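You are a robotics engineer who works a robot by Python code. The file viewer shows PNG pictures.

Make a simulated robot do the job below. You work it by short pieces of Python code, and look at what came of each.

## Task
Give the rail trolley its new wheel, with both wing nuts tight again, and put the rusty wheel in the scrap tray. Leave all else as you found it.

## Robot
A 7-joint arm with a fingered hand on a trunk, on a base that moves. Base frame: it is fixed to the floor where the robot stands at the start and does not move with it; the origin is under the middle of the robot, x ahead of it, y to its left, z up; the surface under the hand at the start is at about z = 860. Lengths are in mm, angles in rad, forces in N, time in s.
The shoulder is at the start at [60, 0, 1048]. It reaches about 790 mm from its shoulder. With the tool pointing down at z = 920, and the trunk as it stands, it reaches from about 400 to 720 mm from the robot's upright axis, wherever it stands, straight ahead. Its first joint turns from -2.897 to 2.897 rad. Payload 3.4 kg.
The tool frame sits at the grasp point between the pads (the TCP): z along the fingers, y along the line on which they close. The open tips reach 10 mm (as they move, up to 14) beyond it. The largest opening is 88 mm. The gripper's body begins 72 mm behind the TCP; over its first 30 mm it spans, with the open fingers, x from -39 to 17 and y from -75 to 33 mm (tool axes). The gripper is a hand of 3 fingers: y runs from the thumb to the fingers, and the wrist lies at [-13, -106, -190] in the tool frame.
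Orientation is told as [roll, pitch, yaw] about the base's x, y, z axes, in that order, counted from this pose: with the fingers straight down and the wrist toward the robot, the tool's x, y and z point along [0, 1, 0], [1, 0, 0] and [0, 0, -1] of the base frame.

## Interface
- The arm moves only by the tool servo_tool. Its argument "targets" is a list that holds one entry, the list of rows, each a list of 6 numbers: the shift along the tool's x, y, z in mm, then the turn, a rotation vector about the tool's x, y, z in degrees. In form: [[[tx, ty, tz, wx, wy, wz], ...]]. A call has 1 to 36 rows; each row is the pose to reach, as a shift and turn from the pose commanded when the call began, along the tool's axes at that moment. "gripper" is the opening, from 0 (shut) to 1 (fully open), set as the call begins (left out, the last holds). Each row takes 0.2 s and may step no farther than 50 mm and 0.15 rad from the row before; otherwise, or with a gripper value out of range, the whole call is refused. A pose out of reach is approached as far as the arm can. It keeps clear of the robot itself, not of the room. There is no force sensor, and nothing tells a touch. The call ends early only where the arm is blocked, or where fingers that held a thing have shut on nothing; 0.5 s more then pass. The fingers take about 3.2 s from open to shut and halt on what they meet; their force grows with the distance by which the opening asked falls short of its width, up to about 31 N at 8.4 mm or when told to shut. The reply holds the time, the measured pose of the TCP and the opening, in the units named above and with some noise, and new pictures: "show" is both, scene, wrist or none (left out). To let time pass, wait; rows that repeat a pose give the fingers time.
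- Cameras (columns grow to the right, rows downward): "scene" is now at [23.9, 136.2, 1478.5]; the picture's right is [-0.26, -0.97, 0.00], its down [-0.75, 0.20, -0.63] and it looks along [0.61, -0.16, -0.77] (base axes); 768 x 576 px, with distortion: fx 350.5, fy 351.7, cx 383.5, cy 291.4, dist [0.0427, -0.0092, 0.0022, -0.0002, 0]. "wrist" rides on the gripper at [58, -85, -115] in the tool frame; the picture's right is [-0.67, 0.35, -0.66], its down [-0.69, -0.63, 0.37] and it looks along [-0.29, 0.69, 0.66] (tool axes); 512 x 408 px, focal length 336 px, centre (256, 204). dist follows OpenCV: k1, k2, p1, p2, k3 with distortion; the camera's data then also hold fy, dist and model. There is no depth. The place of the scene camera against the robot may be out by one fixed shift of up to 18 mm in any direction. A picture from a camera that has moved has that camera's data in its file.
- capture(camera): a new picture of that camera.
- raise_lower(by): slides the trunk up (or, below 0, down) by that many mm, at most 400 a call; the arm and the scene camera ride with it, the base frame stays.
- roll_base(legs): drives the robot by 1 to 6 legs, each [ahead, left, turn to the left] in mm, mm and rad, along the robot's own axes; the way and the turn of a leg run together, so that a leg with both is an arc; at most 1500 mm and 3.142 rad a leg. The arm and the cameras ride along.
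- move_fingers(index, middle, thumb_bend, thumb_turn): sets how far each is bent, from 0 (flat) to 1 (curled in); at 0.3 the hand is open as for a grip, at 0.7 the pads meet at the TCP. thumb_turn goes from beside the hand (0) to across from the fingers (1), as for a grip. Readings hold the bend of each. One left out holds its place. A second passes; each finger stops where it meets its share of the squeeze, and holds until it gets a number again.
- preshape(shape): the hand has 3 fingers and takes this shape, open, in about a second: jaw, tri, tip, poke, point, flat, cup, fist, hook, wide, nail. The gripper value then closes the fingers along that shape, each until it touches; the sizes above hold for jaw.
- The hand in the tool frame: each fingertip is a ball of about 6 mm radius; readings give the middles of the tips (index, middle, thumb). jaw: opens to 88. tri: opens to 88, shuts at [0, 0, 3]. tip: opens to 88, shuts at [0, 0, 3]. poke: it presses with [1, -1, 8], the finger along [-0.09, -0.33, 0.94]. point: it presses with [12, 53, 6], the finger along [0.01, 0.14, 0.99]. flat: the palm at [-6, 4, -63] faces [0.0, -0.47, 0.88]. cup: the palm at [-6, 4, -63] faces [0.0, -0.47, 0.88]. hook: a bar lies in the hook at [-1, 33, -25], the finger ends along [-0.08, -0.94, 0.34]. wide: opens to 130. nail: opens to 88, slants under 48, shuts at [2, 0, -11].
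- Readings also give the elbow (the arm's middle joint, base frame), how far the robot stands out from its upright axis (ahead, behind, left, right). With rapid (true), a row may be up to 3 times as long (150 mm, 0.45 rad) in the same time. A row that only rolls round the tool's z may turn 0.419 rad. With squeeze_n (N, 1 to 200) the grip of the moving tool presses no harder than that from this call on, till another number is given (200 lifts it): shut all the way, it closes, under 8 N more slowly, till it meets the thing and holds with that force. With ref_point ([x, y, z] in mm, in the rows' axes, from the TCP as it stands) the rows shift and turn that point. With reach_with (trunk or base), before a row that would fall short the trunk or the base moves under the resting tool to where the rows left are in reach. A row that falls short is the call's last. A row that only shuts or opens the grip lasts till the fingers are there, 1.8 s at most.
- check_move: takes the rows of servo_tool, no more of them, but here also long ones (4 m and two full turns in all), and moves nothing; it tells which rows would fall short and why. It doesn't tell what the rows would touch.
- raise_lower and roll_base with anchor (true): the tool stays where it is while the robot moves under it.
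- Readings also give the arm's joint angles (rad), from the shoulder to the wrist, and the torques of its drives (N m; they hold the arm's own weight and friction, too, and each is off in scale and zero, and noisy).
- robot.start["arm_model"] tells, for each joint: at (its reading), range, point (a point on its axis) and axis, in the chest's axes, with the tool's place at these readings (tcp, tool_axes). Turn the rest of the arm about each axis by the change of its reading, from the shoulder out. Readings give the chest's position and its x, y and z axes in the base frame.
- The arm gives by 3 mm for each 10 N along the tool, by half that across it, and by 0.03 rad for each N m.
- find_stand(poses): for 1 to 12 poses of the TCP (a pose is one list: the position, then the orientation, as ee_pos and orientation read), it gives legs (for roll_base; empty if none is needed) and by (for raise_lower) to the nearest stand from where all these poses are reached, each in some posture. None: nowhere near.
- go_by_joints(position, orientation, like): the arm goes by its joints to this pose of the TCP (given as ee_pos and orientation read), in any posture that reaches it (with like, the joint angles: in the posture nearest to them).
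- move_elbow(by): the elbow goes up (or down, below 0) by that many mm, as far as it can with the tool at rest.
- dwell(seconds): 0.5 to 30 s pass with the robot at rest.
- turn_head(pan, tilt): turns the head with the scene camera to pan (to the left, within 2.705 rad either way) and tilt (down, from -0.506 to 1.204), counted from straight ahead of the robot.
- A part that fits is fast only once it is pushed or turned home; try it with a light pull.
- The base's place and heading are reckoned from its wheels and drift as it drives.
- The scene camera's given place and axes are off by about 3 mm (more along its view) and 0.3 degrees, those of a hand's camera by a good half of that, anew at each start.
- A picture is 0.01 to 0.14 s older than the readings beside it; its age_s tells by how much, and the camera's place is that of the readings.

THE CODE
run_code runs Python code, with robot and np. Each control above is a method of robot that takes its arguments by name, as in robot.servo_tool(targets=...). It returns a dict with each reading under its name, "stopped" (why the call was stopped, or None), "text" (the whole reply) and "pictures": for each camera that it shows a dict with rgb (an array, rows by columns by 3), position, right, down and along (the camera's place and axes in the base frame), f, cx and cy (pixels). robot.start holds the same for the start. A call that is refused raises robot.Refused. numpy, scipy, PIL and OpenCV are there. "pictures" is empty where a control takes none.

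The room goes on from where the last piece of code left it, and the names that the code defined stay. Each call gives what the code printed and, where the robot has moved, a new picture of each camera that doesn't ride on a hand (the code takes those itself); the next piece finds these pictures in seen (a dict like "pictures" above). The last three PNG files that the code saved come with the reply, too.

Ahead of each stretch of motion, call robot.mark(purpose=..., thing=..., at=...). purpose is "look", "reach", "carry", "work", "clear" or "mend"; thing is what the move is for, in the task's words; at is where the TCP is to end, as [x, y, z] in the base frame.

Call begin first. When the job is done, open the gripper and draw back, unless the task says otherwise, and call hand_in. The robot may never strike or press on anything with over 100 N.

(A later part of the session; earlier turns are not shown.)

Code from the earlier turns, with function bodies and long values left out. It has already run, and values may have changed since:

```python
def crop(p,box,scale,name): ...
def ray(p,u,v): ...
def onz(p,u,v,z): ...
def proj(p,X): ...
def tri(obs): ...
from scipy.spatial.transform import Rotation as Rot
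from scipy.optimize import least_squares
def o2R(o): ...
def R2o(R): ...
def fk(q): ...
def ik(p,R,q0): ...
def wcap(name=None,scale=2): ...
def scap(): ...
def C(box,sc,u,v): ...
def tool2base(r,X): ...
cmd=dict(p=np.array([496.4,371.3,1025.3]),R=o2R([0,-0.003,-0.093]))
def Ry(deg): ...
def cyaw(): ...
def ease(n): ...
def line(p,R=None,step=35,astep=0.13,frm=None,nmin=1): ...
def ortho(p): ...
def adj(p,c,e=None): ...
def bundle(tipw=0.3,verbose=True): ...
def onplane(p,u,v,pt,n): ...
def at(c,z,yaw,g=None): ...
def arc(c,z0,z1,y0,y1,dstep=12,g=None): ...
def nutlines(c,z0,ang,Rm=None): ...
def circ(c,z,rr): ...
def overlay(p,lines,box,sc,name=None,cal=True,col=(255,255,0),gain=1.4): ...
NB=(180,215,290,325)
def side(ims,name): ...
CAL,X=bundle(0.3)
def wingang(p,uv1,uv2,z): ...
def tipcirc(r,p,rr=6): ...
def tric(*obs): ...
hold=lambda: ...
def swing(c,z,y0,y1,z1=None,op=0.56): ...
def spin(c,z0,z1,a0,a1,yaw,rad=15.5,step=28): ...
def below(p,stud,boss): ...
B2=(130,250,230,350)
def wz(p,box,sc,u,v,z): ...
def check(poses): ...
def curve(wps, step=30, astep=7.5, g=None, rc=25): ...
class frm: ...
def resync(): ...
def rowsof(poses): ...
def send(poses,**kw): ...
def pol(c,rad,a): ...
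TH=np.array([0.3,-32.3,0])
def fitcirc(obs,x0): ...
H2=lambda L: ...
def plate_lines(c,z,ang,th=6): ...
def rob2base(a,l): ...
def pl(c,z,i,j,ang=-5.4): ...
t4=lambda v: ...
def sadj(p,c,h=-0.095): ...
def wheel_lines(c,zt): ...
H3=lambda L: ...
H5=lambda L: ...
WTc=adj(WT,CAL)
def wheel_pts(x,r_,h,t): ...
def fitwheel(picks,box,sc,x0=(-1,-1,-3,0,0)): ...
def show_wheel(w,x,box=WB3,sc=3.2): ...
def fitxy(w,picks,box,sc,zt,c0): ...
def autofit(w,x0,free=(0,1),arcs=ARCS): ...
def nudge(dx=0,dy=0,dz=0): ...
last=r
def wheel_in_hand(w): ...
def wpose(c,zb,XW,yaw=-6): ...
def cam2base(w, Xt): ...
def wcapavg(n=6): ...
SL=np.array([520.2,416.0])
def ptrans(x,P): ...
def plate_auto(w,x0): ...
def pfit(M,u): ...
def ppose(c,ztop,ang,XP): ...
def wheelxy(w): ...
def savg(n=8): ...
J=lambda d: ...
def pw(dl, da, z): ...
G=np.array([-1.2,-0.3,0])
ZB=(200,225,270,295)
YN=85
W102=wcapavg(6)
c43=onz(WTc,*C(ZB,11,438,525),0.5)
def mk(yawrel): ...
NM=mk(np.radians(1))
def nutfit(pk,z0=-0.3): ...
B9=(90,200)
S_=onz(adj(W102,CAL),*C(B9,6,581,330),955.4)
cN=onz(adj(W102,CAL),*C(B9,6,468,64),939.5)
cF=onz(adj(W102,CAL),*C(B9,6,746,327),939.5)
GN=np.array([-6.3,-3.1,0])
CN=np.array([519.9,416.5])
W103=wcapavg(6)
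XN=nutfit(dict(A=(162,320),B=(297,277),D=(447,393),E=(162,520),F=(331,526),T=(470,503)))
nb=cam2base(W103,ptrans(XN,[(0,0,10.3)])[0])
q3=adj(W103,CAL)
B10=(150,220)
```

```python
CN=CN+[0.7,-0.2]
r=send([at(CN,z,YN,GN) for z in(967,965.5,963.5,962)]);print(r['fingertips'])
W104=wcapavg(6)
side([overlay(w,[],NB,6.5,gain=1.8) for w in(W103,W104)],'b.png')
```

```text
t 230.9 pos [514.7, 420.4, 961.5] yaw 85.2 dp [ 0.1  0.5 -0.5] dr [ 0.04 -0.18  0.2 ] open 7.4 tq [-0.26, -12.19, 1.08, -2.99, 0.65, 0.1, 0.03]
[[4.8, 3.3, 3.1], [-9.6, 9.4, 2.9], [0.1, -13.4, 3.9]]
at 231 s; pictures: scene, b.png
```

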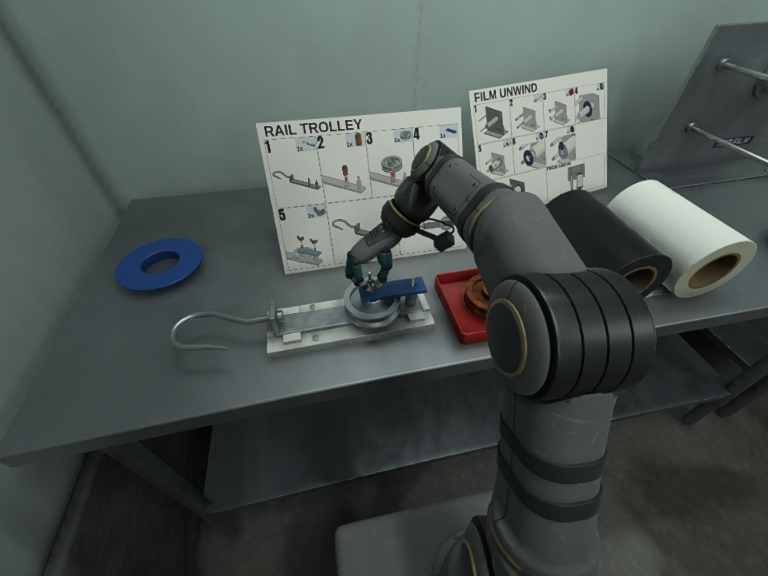

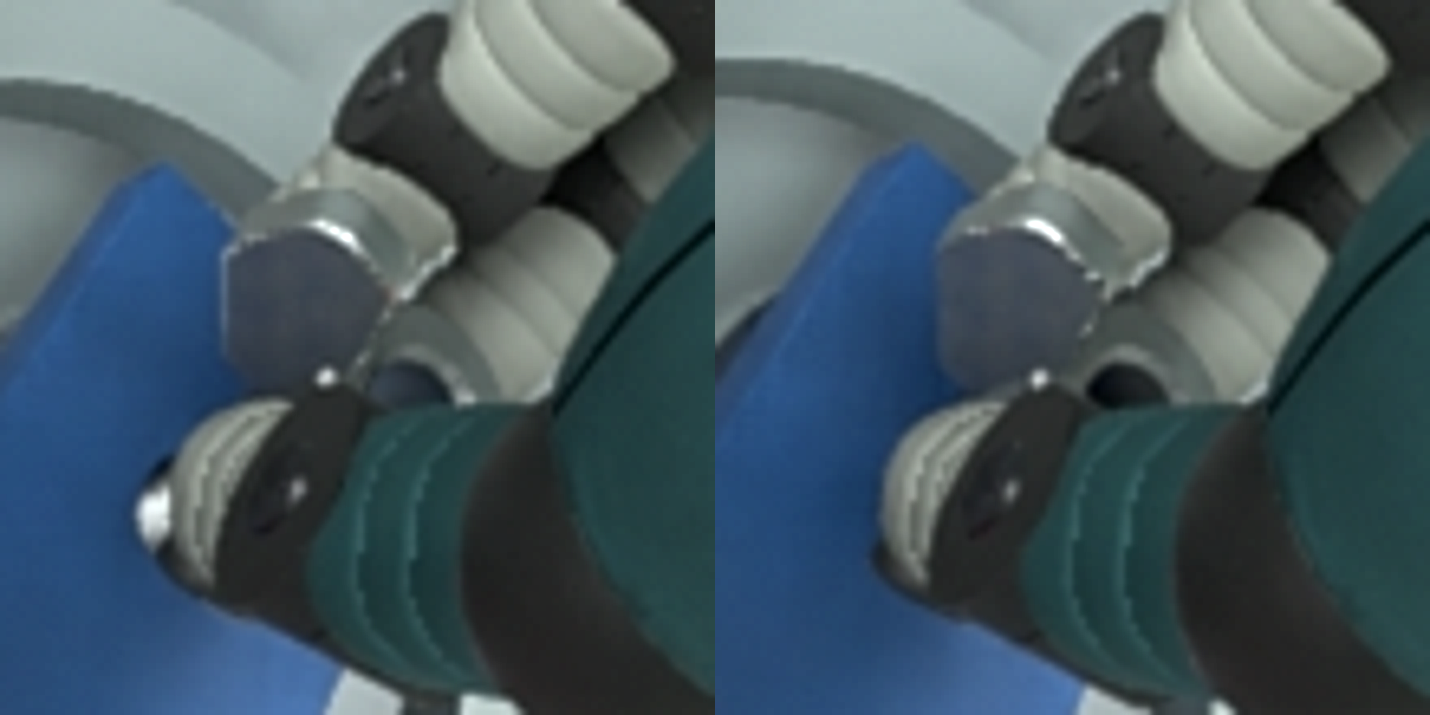

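```python
r=send([at(CN,z,YN,GN) for z in(959,956,954)]);print(r['fingertips'])
W105=wcapavg(6)
side([overlay(w,[],NB,6.5,gain=1.8) for w in(W104,W105)],'b.png')
```

```text
t 232.1 pos [515.8, 418.6, 954.3] yaw 85.1 dp [ 1.2 -1.3  0.3] dr [-0.08 -0.22  0.08] open 6.9 tq [-0.69, -11.1, 1.47, -2.11, 0.45, 0.34, 0.07]
[[4.8, 3.3, 3.1], [-8.5, 8.3, 3.0], [0.5, -13.8, 2.1]]
at 232 s; pictures: scene, b.png
```

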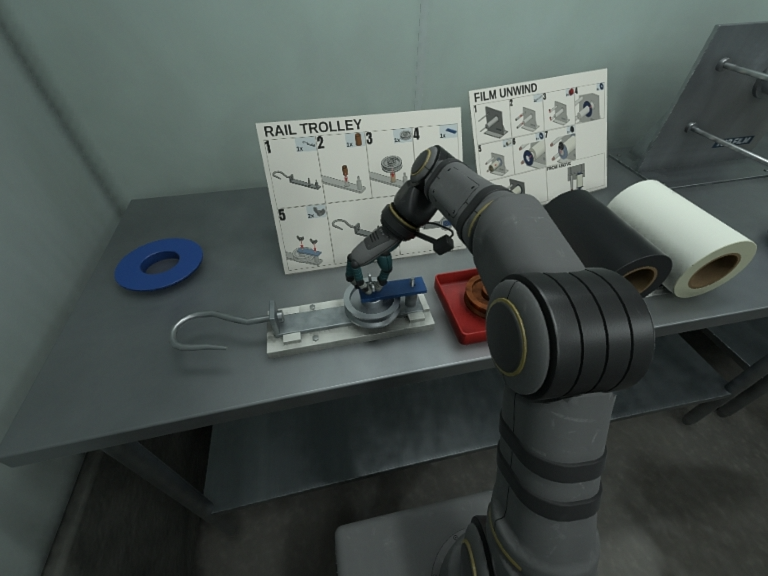

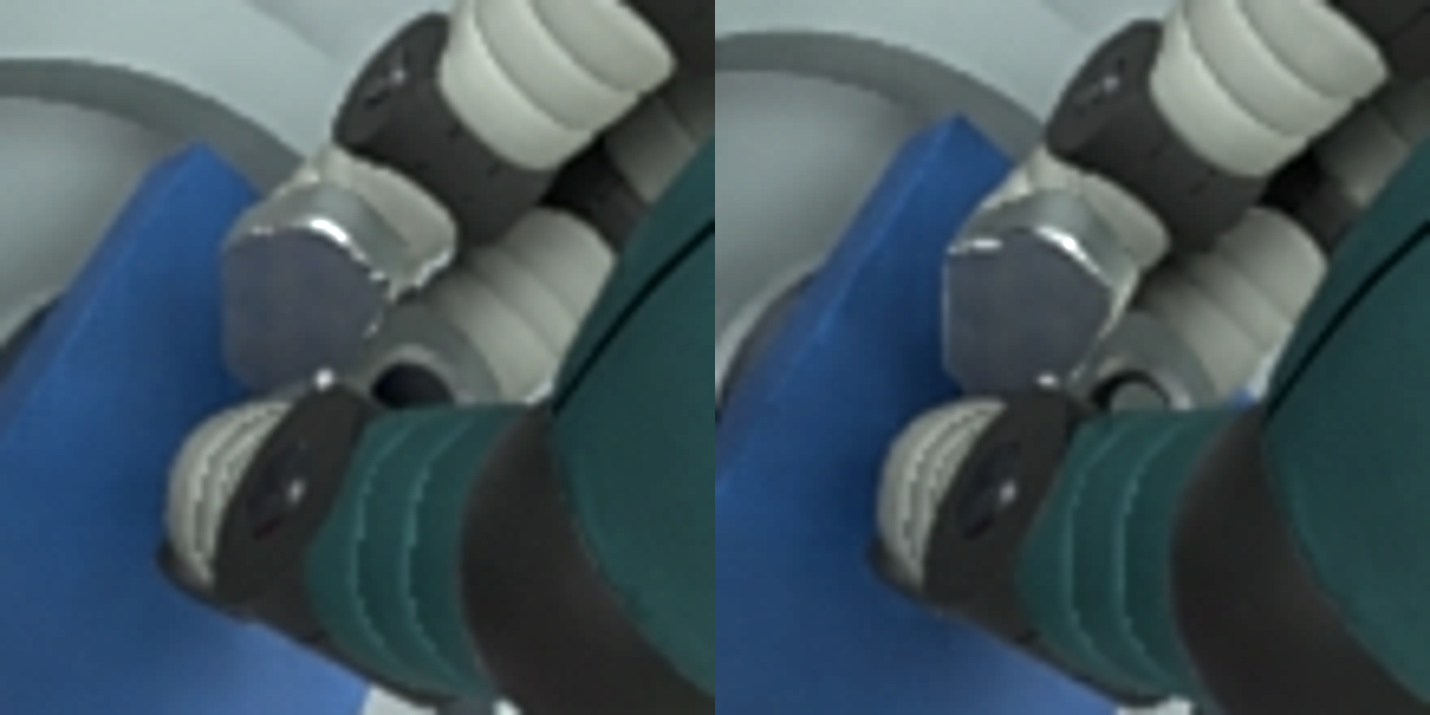

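```python
robot.mark(purpose='work',thing='wing nut',at=[521,415.5,953])
CN=np.array([520.9,415.6]);GN=np.array([-6.0,-2.8,0])
r=send(arc(CN,954,953.2,YN,-25,dstep=7.5,g=GN));print(r['fingertips'])
W106=wcapavg(4)
r=send([at(CN,955.5,-25,GN),at(CN,957.2,-25,GN)]);print(r['fingertips'])
W107=wcapavg(4)
side([overlay(w,[],NB,6.5,gain=1.8) for w in(W106,W107)],'b.png')
```

```text
t 236.6 pos [525.9, 419.9, 954.9] yaw -25.1 dp [-0.1  0.   1.7] dr [ 0.18 -0.15 -0.1 ] open 7.4 tq [0.24, -5.69, 0.06, -2.61, -0.31, -0.1, 0.02]
[[4.8, 3.3, 3.1], [-10.4, 9.6, 2.5], [-0.2, -13.2, 2.3]]
t 237.2 pos [524.7, 420.7, 955.1] yaw -24.9 dp [-1.3  0.8 -2.1] dr [ 0.03 -0.08  0.08] open 7.4 tq [0.72, -9.68, -0.72, -4.16, -0.63, -0.37, -0.02]
[[4.8, 3.3, 3.1], [-10.4, 9.6, 2.5], [-0.2, -13.2, 2.3]]
at 237 s; pictures: scene, b.png
```

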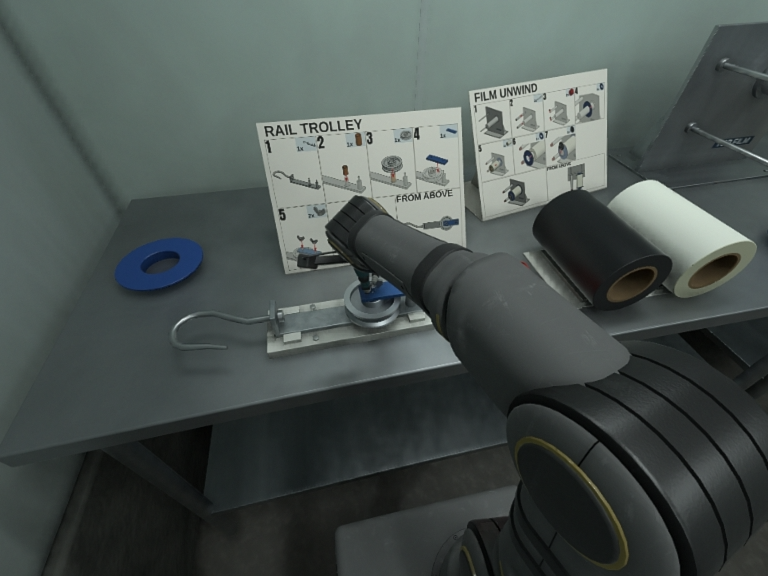

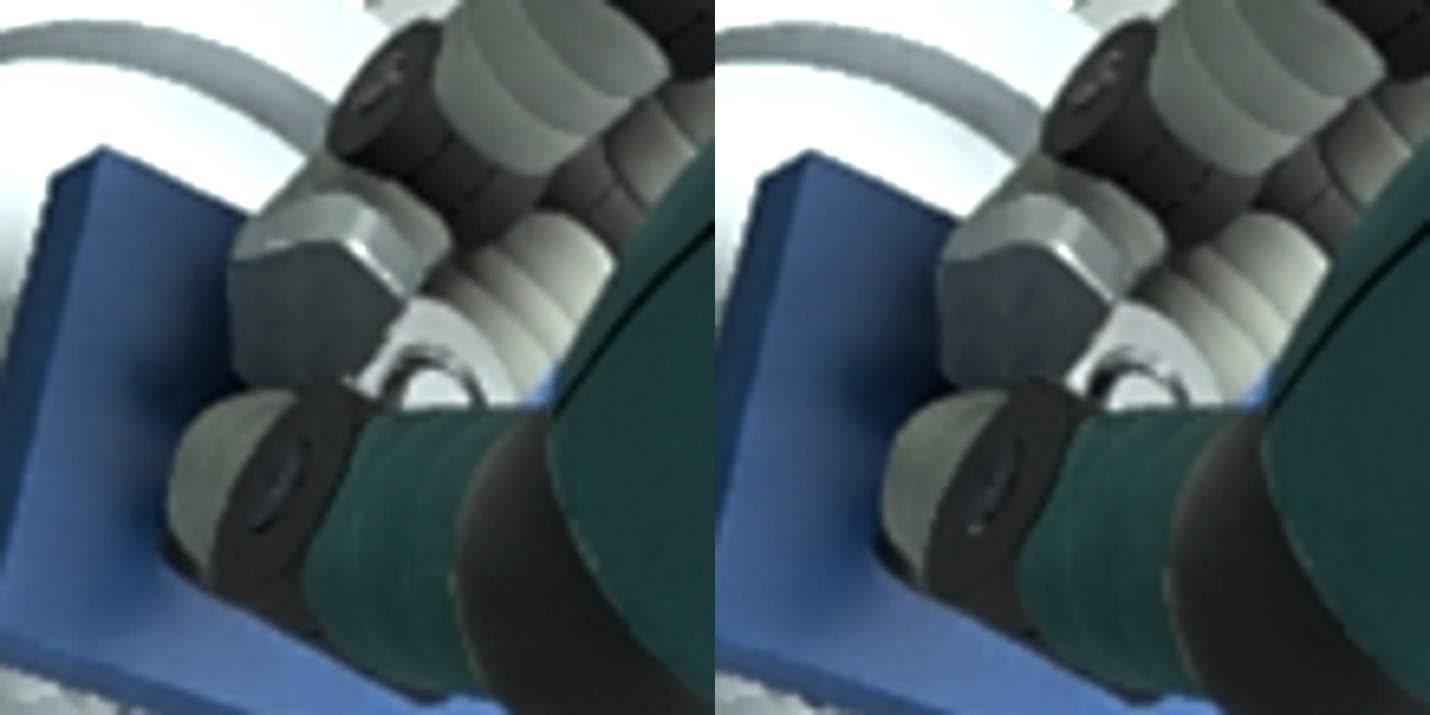

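```python
import inspect
robot.mark(purpose='work',thing='left wing nut',at=[*CN,962])
r=send([at(CN,955.5,-25,GN)],gripper=0.56,quiet=True)
w0=wcap('w0.png')
overlay(w0,nutlines(SL,944.7,-22),(150,195,290,335),6,'o0.png',gain=1.4)
print(r['opening'],r['fingertips'])
```

```text
50.5 [[4.9, 30.8, 3.6], [-9.1, 30.4, 3.4], [0.7, -31.8, 2.7]]
at 239 s; pictures: scene, w0.png, o0.png
```

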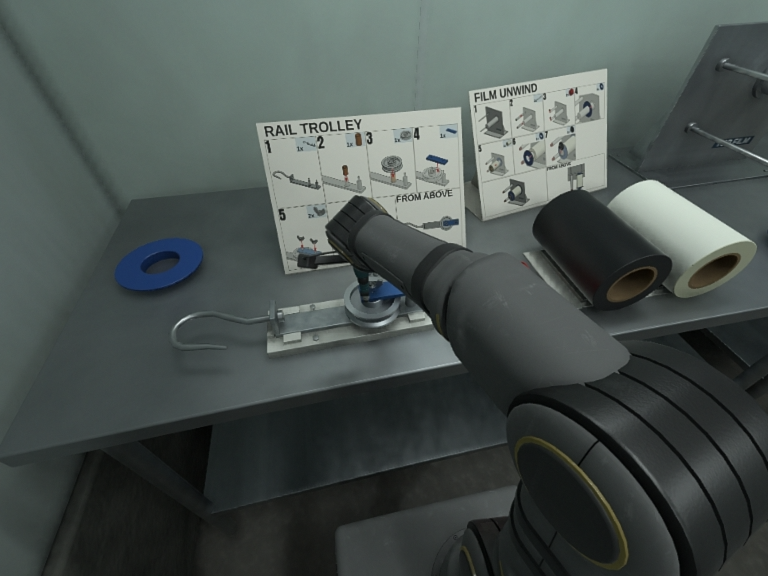

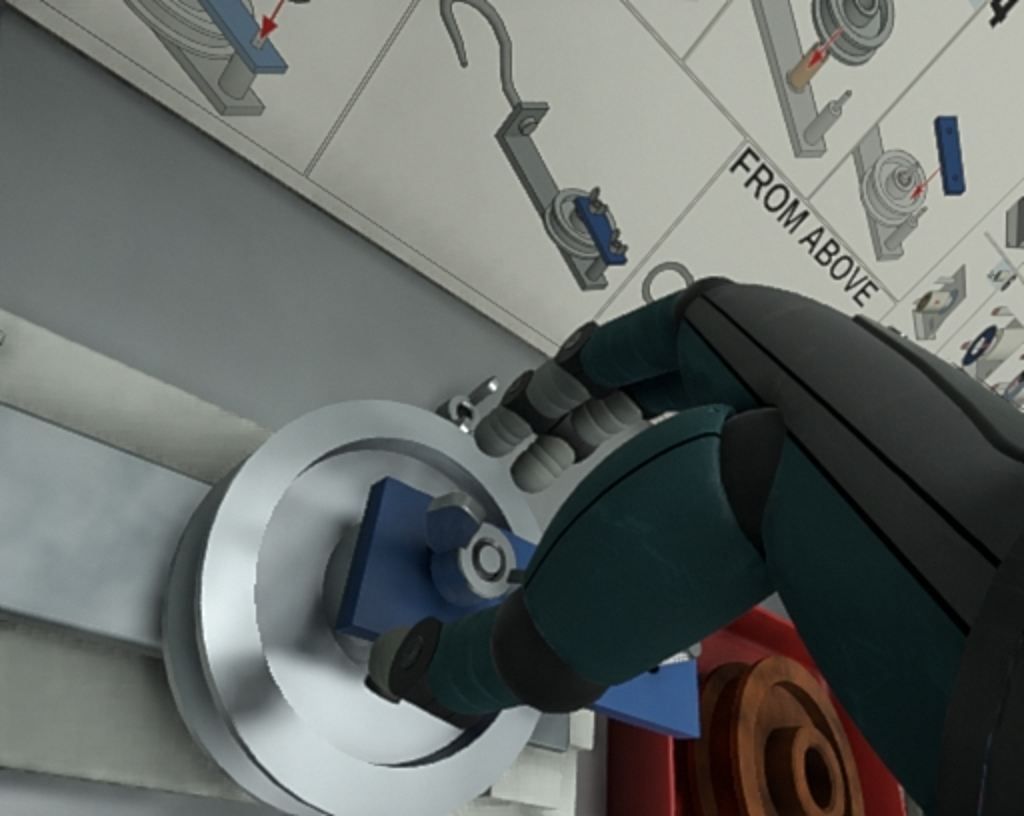

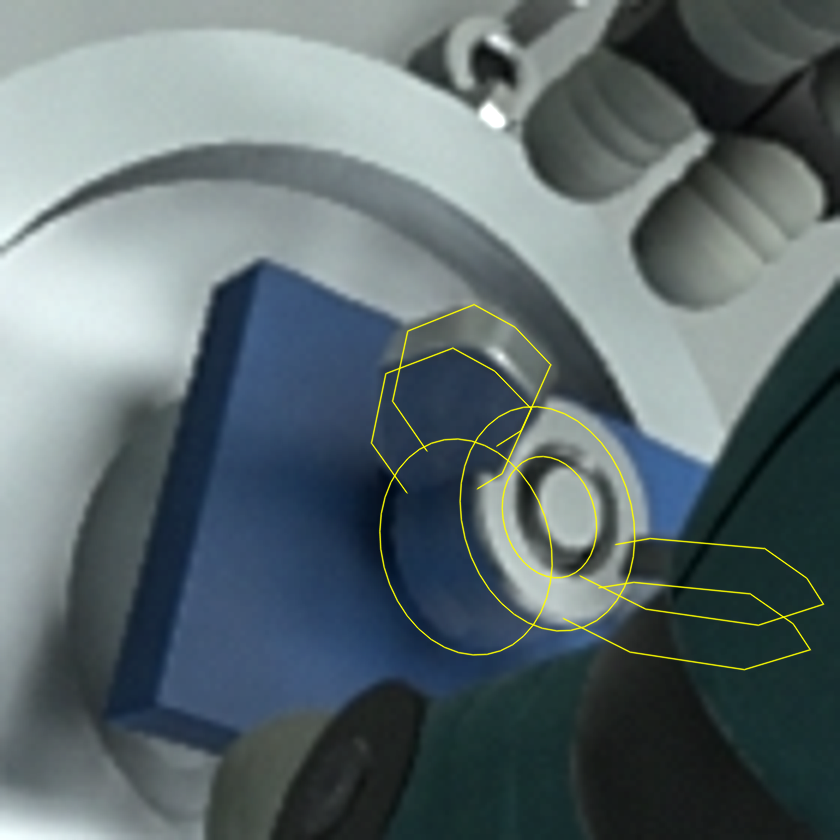

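```python
yw=-25
ps=[at(pol(CN,24,160),961,yw,TH),at(pol(CN,16,160),964.8,yw,TH)]+spin(CN,964.8,962.4,160,-495,yw,rad=16)
r=send(ps)
w1=wcapavg(4)
crop(w1,(0,0,512,408),2,'w1.png');overlay(w1,[],B2,9,'o1.png',gain=1.4)
print(r['fingertips'])
```

```text
t 244.6 pos [540.8, 388.4, 962.2] yaw -25.1 dp [ 2.1 -2.  -0.2] dr [ 0.08 -0.1  -0.1 ] open 48.8 tq [-0.46, -8.82, 0.89, -3.09, 0.13, -0.18, -0.02]
[[4.9, 30.8, 3.6], [-9.1, 30.4, 3.4], [-3.7, -30.6, 2.3]]
at 245 s; pictures: scene, w1.png, o1.png
```

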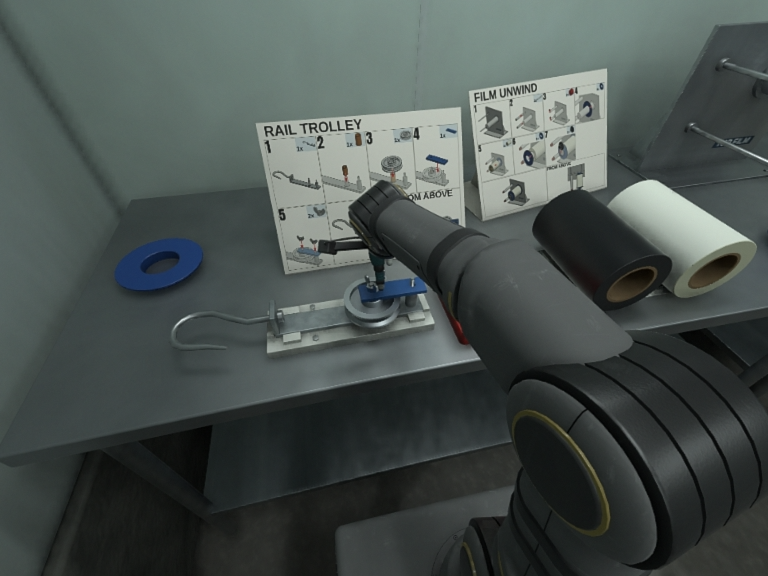

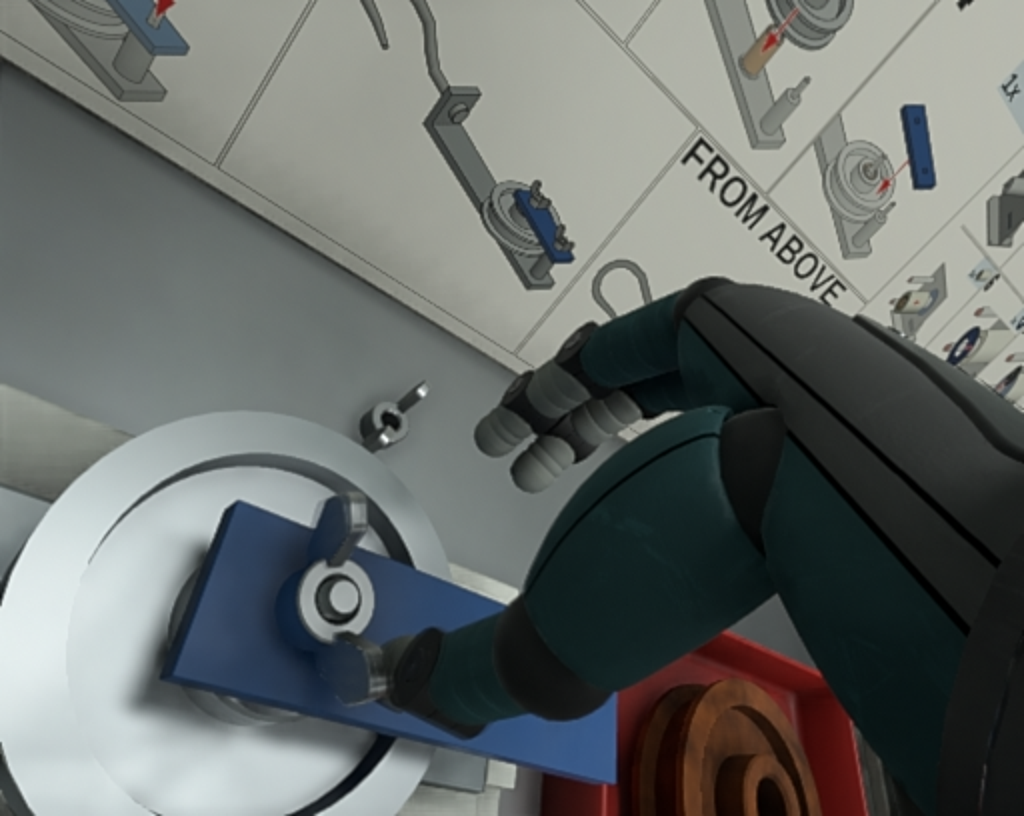

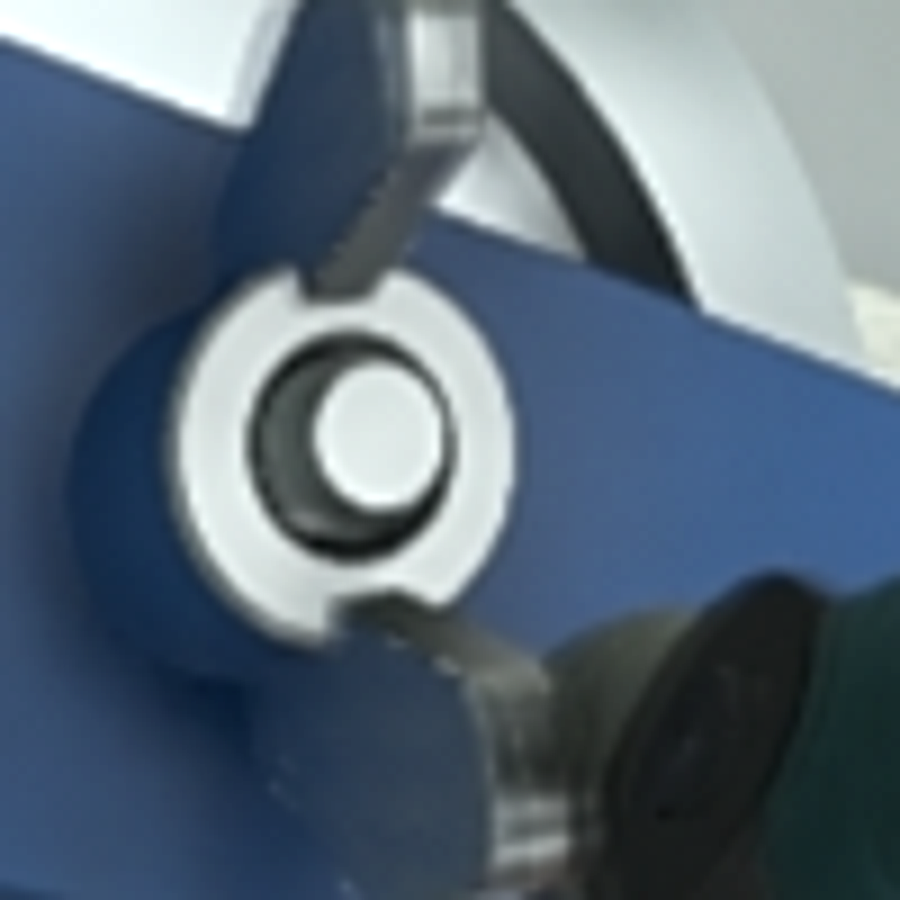

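```python
print(below(w1,C(B2,9,380,435),C(B2,9,351,447)))
print(wingang(w1,C(B2,9,445,75),C(B2,9,530,800),964.5))
ims=[overlay(w1,nutlines(SL+[0.3,-0.8],z0,-55),(120,235,215,365),5,gain=1.4) for z0 in (943,941.5,939.5)]
side(ims,'o.png')
for i in range(3):
    r=robot.capture(camera='wrist');print(r['ee_pos'],r['joint torques'] if 'joint torques' in r else r.keys(),r['fingertips'][2])
```

```text
(array([521.8, 416.1, 955.4]), array([2.68]), array([-0.05, -0.13]))
(np.float64(-72.95157124652408), np.float64(29.94895701472471), array([520.723, 415.891, 964.5  ]))
Traceback (most recent call last):
  File "code115", line 6, in <module>
    r=robot.capture(camera='wrist');print(r['ee_pos'],r['joint torques'] if 'joint torques' in r else r.keys(),r['fingertips'][2])
                                          ~^^^^^^^^^^
KeyError: 'ee_pos'
at 245 s; pictures: o.png
```

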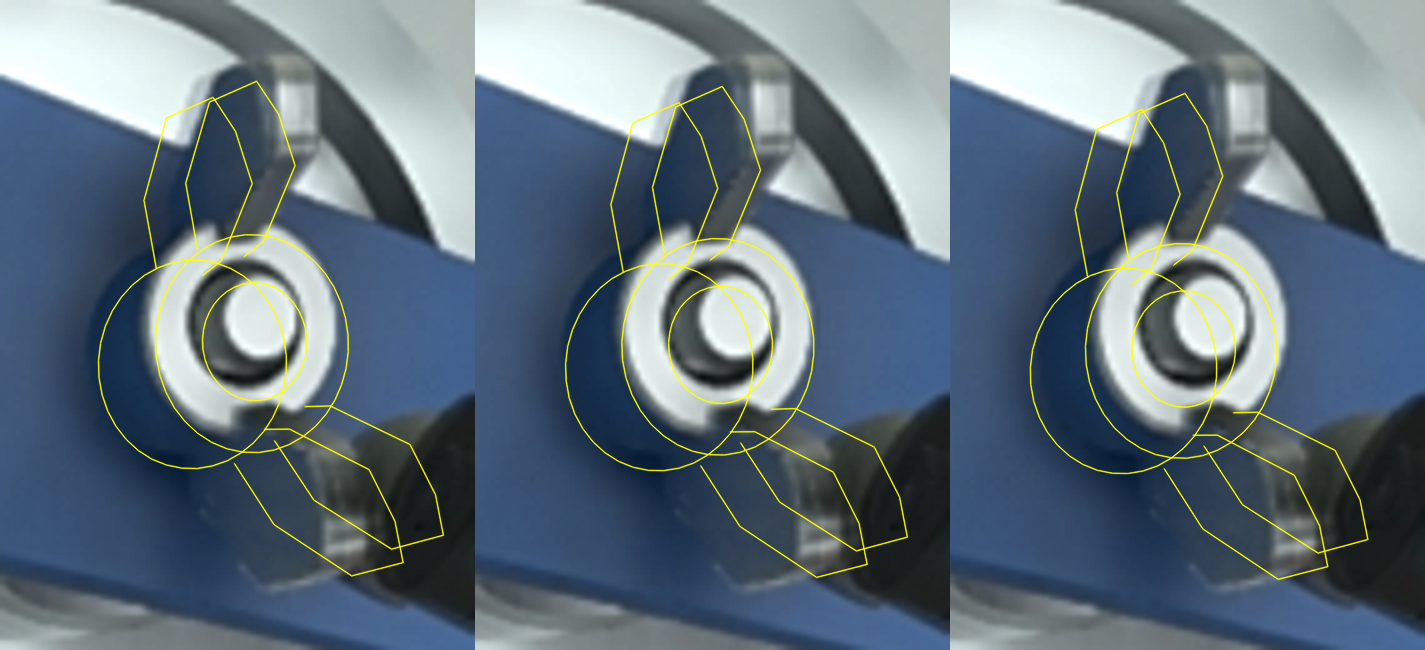

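```python
r=robot.capture(camera='wrist');print(r['text'])
print(last['text'])
print(w1['position'], cmd['p']+cmd['R']@np.array([58,-85,-115]))
print(w0['position'], at(CN,955.5,-25,GN)[0]+cmd['R']@np.array([58,-85,-115]))
overlay(w1,nutlines([521.8,416.1],942.4,-73),(130,260,250,380),8,'o.png',gain=2.0)
```

```text
taken
time_s: 244.6
ee_pos: [540.8, 388.4, 962.2]
orientation: [0.002, -0.001, -0.438]
opening: 48.8
shape: jaw
bend: [0.47, 0.48, 0.48, 1.0]
fingertips: [[4.9, 30.8, 3.6], [-9.1, 30.4, 3.4], [-3.7, -30.6, 2.3]]
joint angles: [0.155, 0.007, 0.367, 1.852, -0.466, 0.766, 0.796]
joint torques: [-0.46, -8.82, 0.89, -3.09, 0.13, -0.18, -0.02]
elbow: [129.4, 393.0, 1204.6]
joints allow a turn about the tool's z of: [1.745, -2.618]
trunk travel left (down, up): [-420.0, 170.0]
robot x, y, heading: [39.6, 394.6, -0.108]
stands out: [554.0, 245.0, 263.0, 262.0]
chest position: [36.8, 393.5, 946.0]
chest axes: [[0.9944, -0.1061, 0.0002], [0.1061, 0.9944, -0.0005], [-0.0001, 0.0005, 1.0]]
head pan, tilt: [-0.201, 0.799]
[ 487.4    477.725 1077.875] [ 486.209  478.852 1077.4  ]
[ 472.4  507.9 1071.7] [ 473.449  508.343 1070.5  ]
at 245 s; pictures: o.png
```

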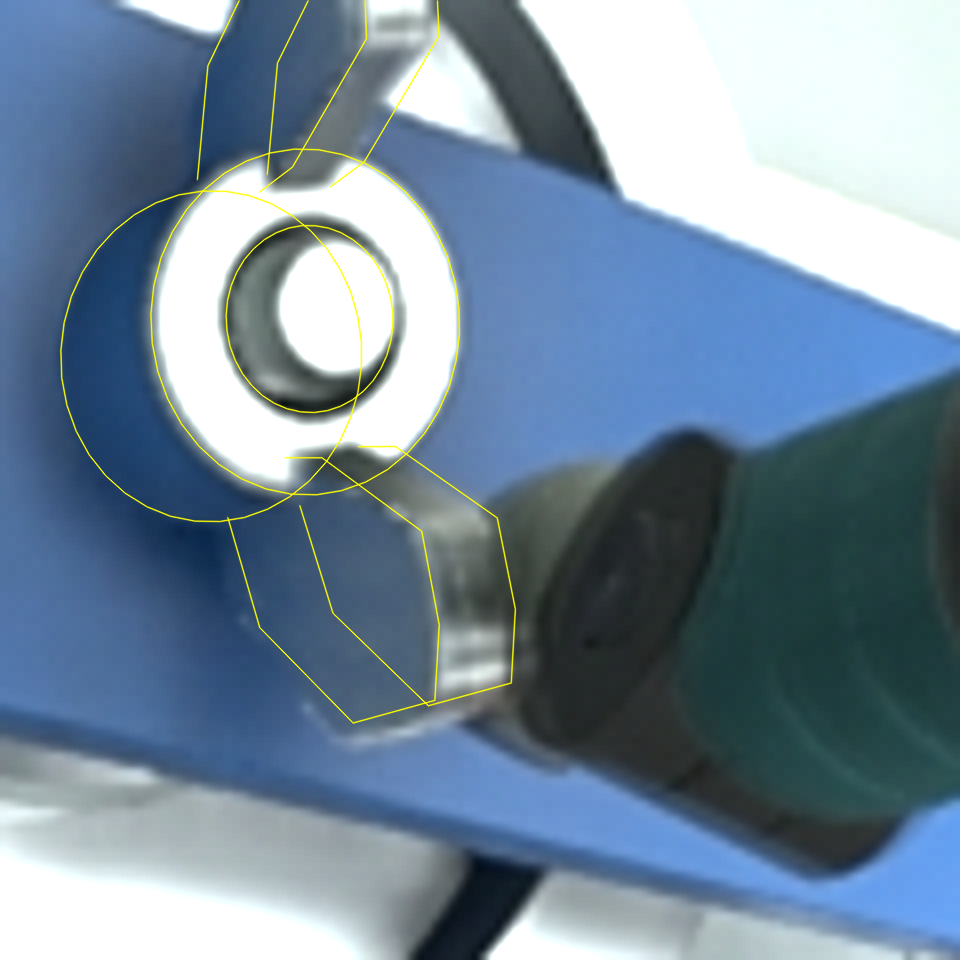

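```python
def spin2(c,z0,z1,a0,a1,y0,y1,rad=16,step=27):
    n=int(np.ceil(abs(a1-a0)/step))
    return [at(pol(c,rad,a0+(a1-a0)*t),z0+(z1-z0)*t,y0+(y1-y0)*t,TH) for t in np.arange(1,n+1)/n]
robot.mark(purpose='work',thing='left wing nut',at=[*CN,960])
r=send(spin2(CN,962.4,960.0,-495,-1080,-25,62))
w2=wcapavg(4)
crop(w2,(0,0,512,408),2,'w1.png')
print(r['fingertips'])
```

```text
t 250.3 pos [551.7, 444.5, 962.1] yaw 62.1 dp [-0.6  0.5  2.1] dr [-0.18  0.03  0.11] open 45.3 tq [1.5, -10.76, -0.17, -3.46, -0.26, -0.25, -0.13]
[[4.9, 30.8, 3.6], [-9.1, 30.4, 3.4], [-0.3, -26.4, 2.0]]
at 251 s; pictures: scene, w1.png
```

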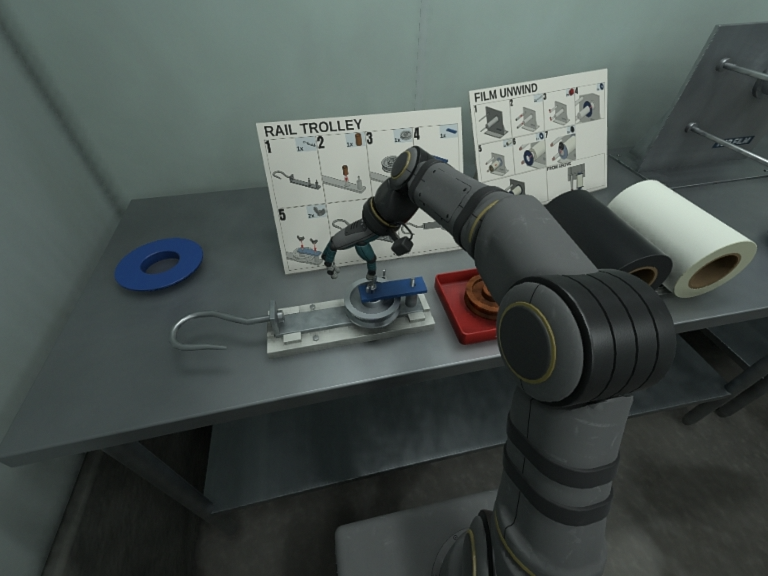

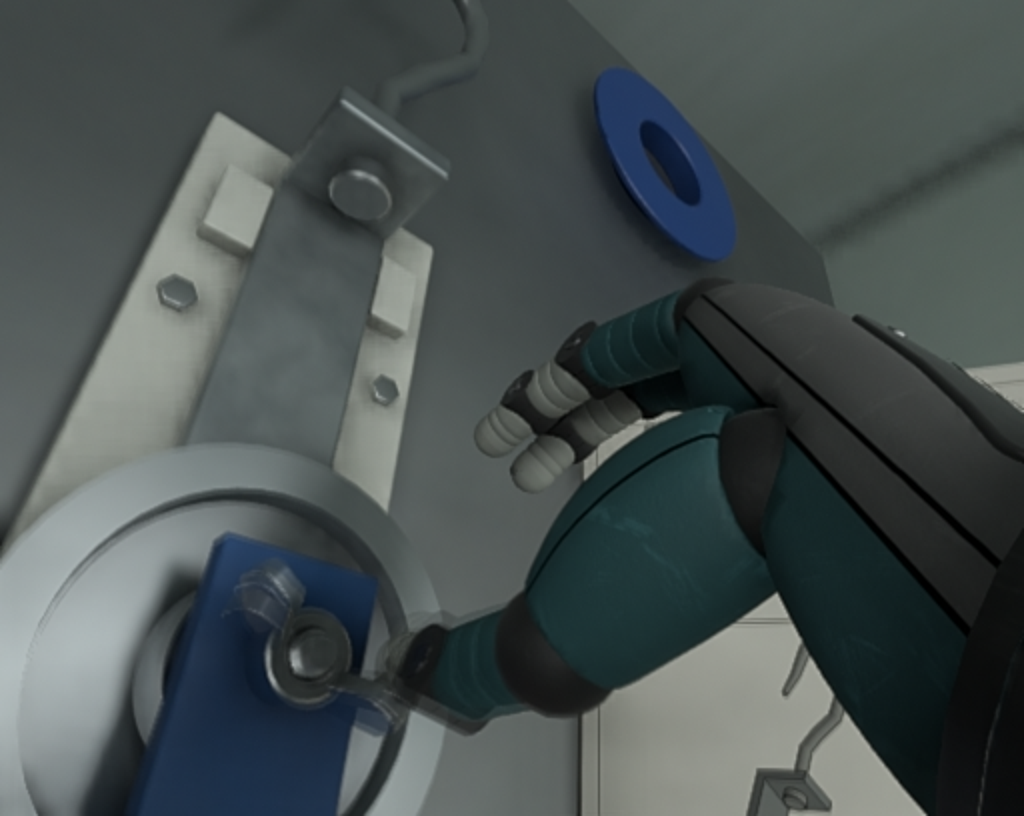

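```python
w2=wcapavg(6)
B4=(105,265,215,385)
crop(w2,(0,0,512,408),2,'w1.png');overlay(w2,[],B4,8,'o1.png',gain=2.0)
print(w2['position'], cmd['p']+cmd['R']@np.array([58,-85,-115]))
```

```text
[ 460.7  395.2 1076.1] [ 461.213  396.157 1075.   ]
at 251 s; pictures: w1.png, o1.png
```

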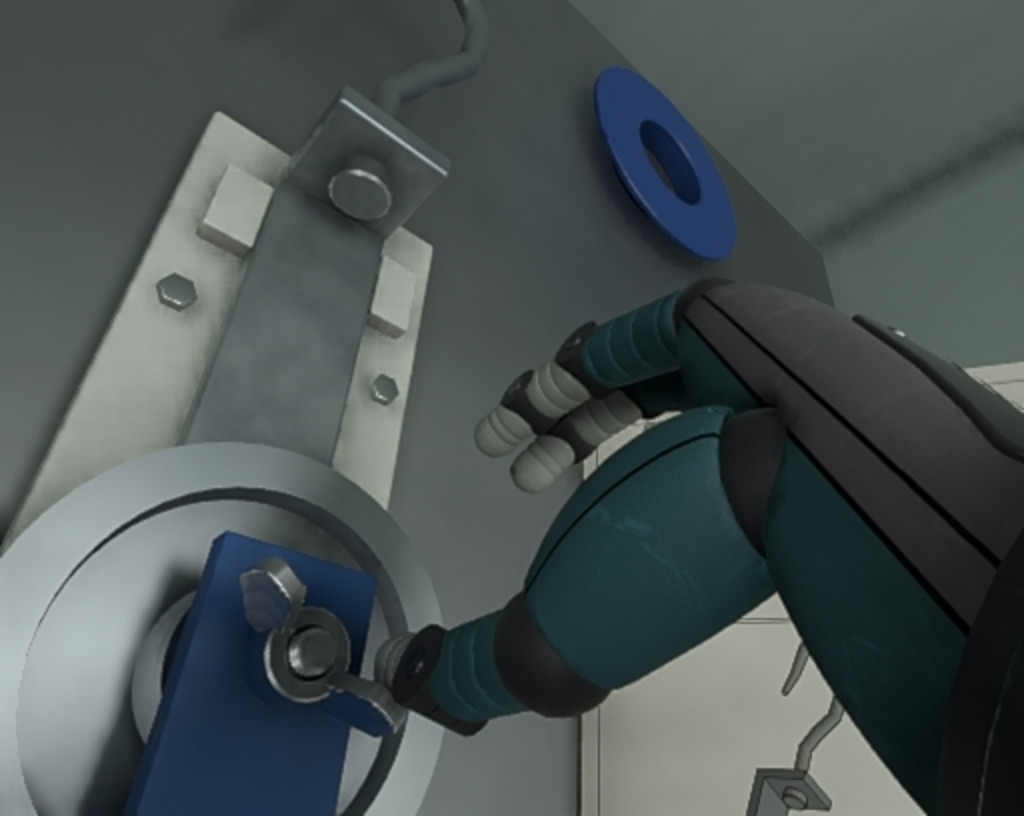

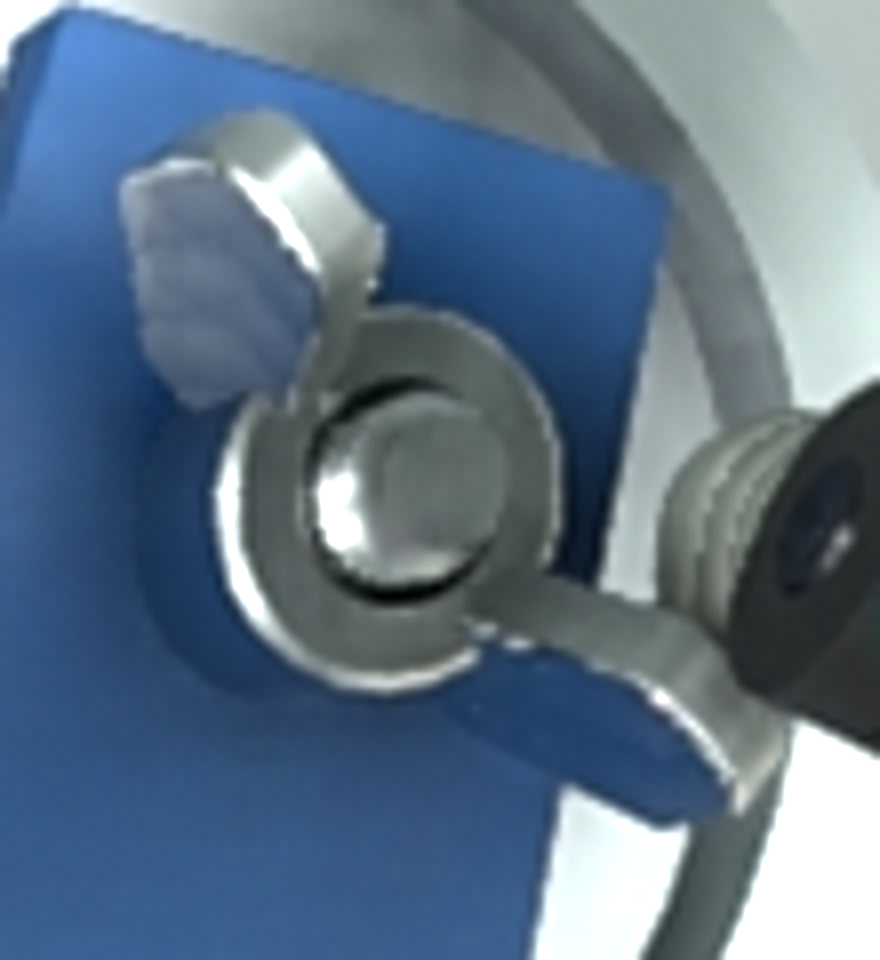

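```python
print(below(w2,C(B4,8,443,475),C(B4,8,400,492)))
print(wingang(w2,C(B4,8,290,175),C(B4,8,715,680),962.5))
S=below(w2,C(B4,8,443,475),C(B4,8,400,492))[0]
side([overlay(w2,nutlines(S,940.2,a),B4,5,gain=2.0) for a in (62,68)],'o.png')
```

```text
(array([519.9, 415.6, 955.4]), array([4.49]), array([-0.17, -0.64]))
(np.float64(51.04610917144035), np.float64(30.340130896391447), array([519.252, 416.538, 962.5  ]))
at 251 s; pictures: o.png
```

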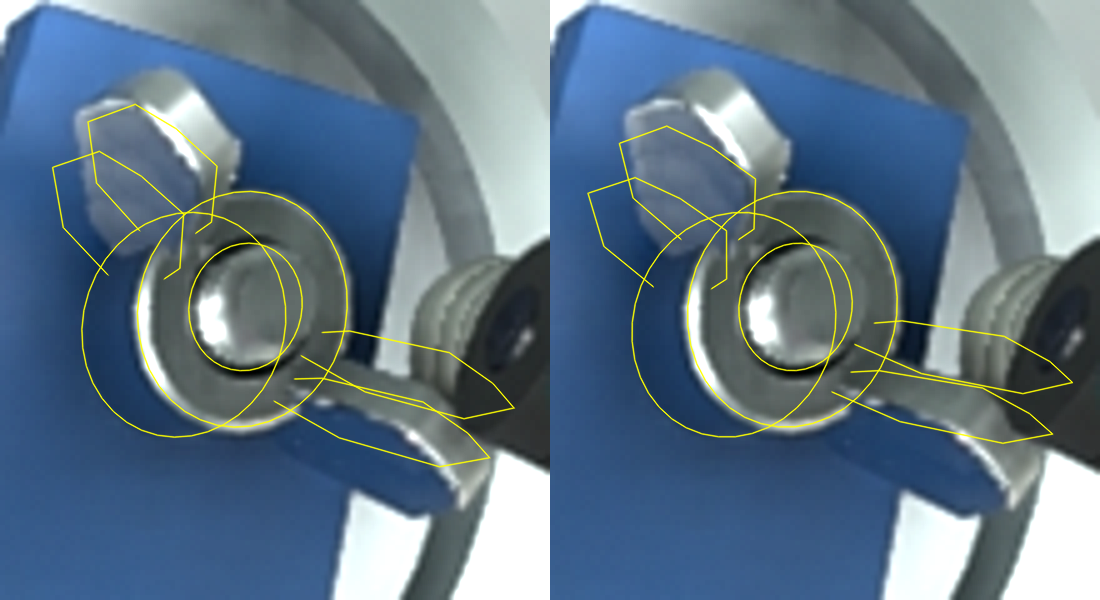

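```python
CT=np.array([520.6,415.7])
robot.mark(purpose='reach',thing='left wing nut',at=[*CT,950.5])
ps=[at(pol(CT,25,5),961,61,TH),at(pol(CT,33,-20),962,59,TH),at(pol(CT,35,-50),961,57,TH),at(pol(CT,33,-85),958,54,TH),at(pol(CT,31.5,-115),954,52,TH),at(CT,950.6,51)]
r=send(ps,quiet=True)
w3=wcap()
r=send(hold(),gripper=0,squeeze_n=25);print(r['fingertips'])
w4=wcap()
robot.mark(purpose='work',thing='left wing nut',at=[*CT,950.2])
r=send(arc(CT,950.6,950.3,51,-15,dstep=12));print(r['fingertips'])
w5=wcapavg(3)
side([overlay(w,[],(170,205,310,355),3.5,gain=1.6) for w in(w3,w4,w5)],'o.png')
```

```text
t 256.9 pos [518.4, 413.9, 949.1] yaw 50.9 dp [-1.5 -2.8 -1.5] dr [ 0.11  0.13 -0.06] open 16.7 tq [-1.47, -8.93, 2.3, -3.73, 1.74, -0.95, -0.06]
[[6.4, 13.8, 2.1], [-9.7, 15.8, -0.5], [2.0, -5.5, 1.0]]
t 258.9 pos [519.4, 420.7, 950.4] yaw -14.7 dp [-1.8  3.9  0.1] dr [-0.03  0.13  0.33] open 14.1 tq [4.2, -5.7, -4.26, -4.69, -2.22, -1.02, -0.05]
[[5.1, 10.1, 1.7], [-8.5, 15.2, 0.9], [2.2, -5.1, 1.3]]
at 259 s; pictures: scene, o.png
```

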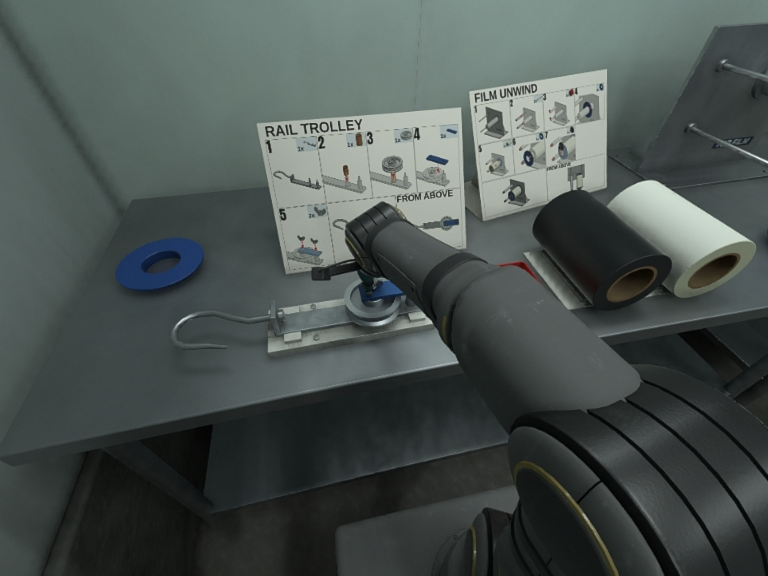

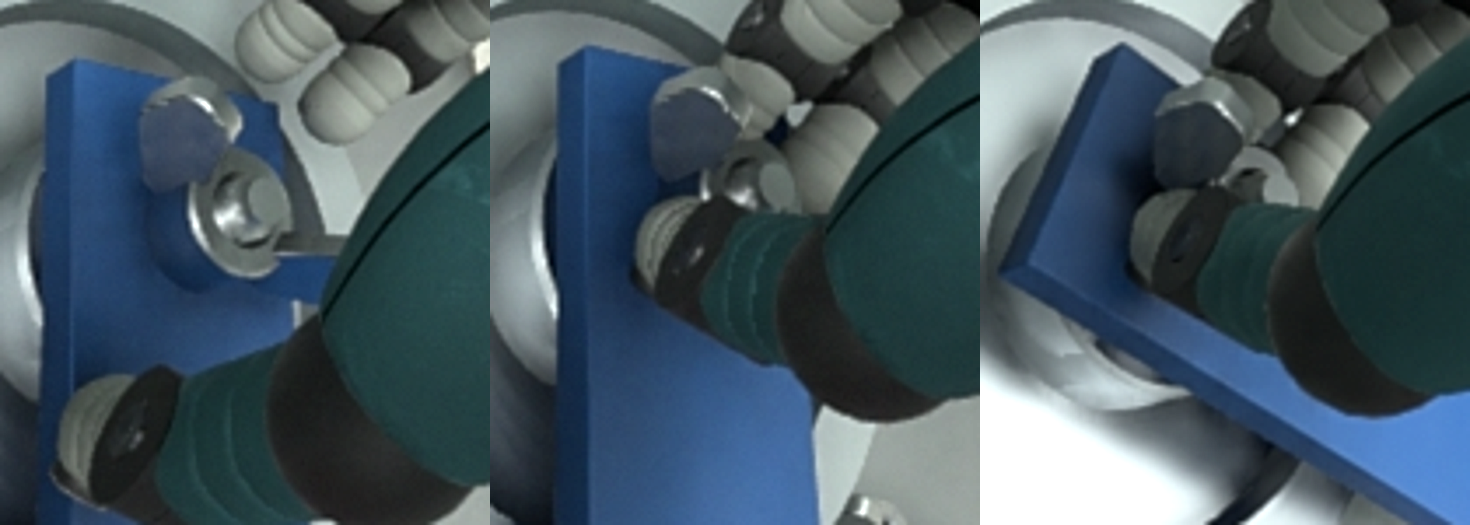

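```python
GT=np.array([-4.0,1.8,0])
def arcg(c,z0,z1,y0,y1,g0,g1,dstep=7.5):
    n=max(1,int(np.ceil(1.25*abs(y1-y0)/dstep)))
    return [at(c,z0+(z1-z0)*t,y0+(y1-y0)*t,g0+(g1-g0)*t) for t in ease(n)]
r=send(arcg(CT,950.3,950.2,-15,-55,G,GT));print(r['fingertips'])
w6=wcapavg(3)
side([overlay(w,nutlines(SL,939.8,a),(170,205,310,355),5,gain=1.6) for w,a in((w5,-8),(w6,-45))],'o.png')
side([overlay(w,[],(170,205,310,355),5,gain=1.6) for w,a in((w5,-8),(w6,-45))],'o1.png')
```

```text
t 260.8 pos [524.1, 422.1, 949.5] yaw -54.4 dp [ 1.3  2.6 -0.7] dr [ 0.2  -0.28  0.63] open 14.1 tq [3.38, -8.61, -3.1, -3.64, -2.66, 0.72, 0.0]
[[5.1, 10.1, 1.7], [-8.0, 15.9, 0.9], [0.6, -5.3, 0.1]]
at 261 s; pictures: scene, o.png, o1.png
```

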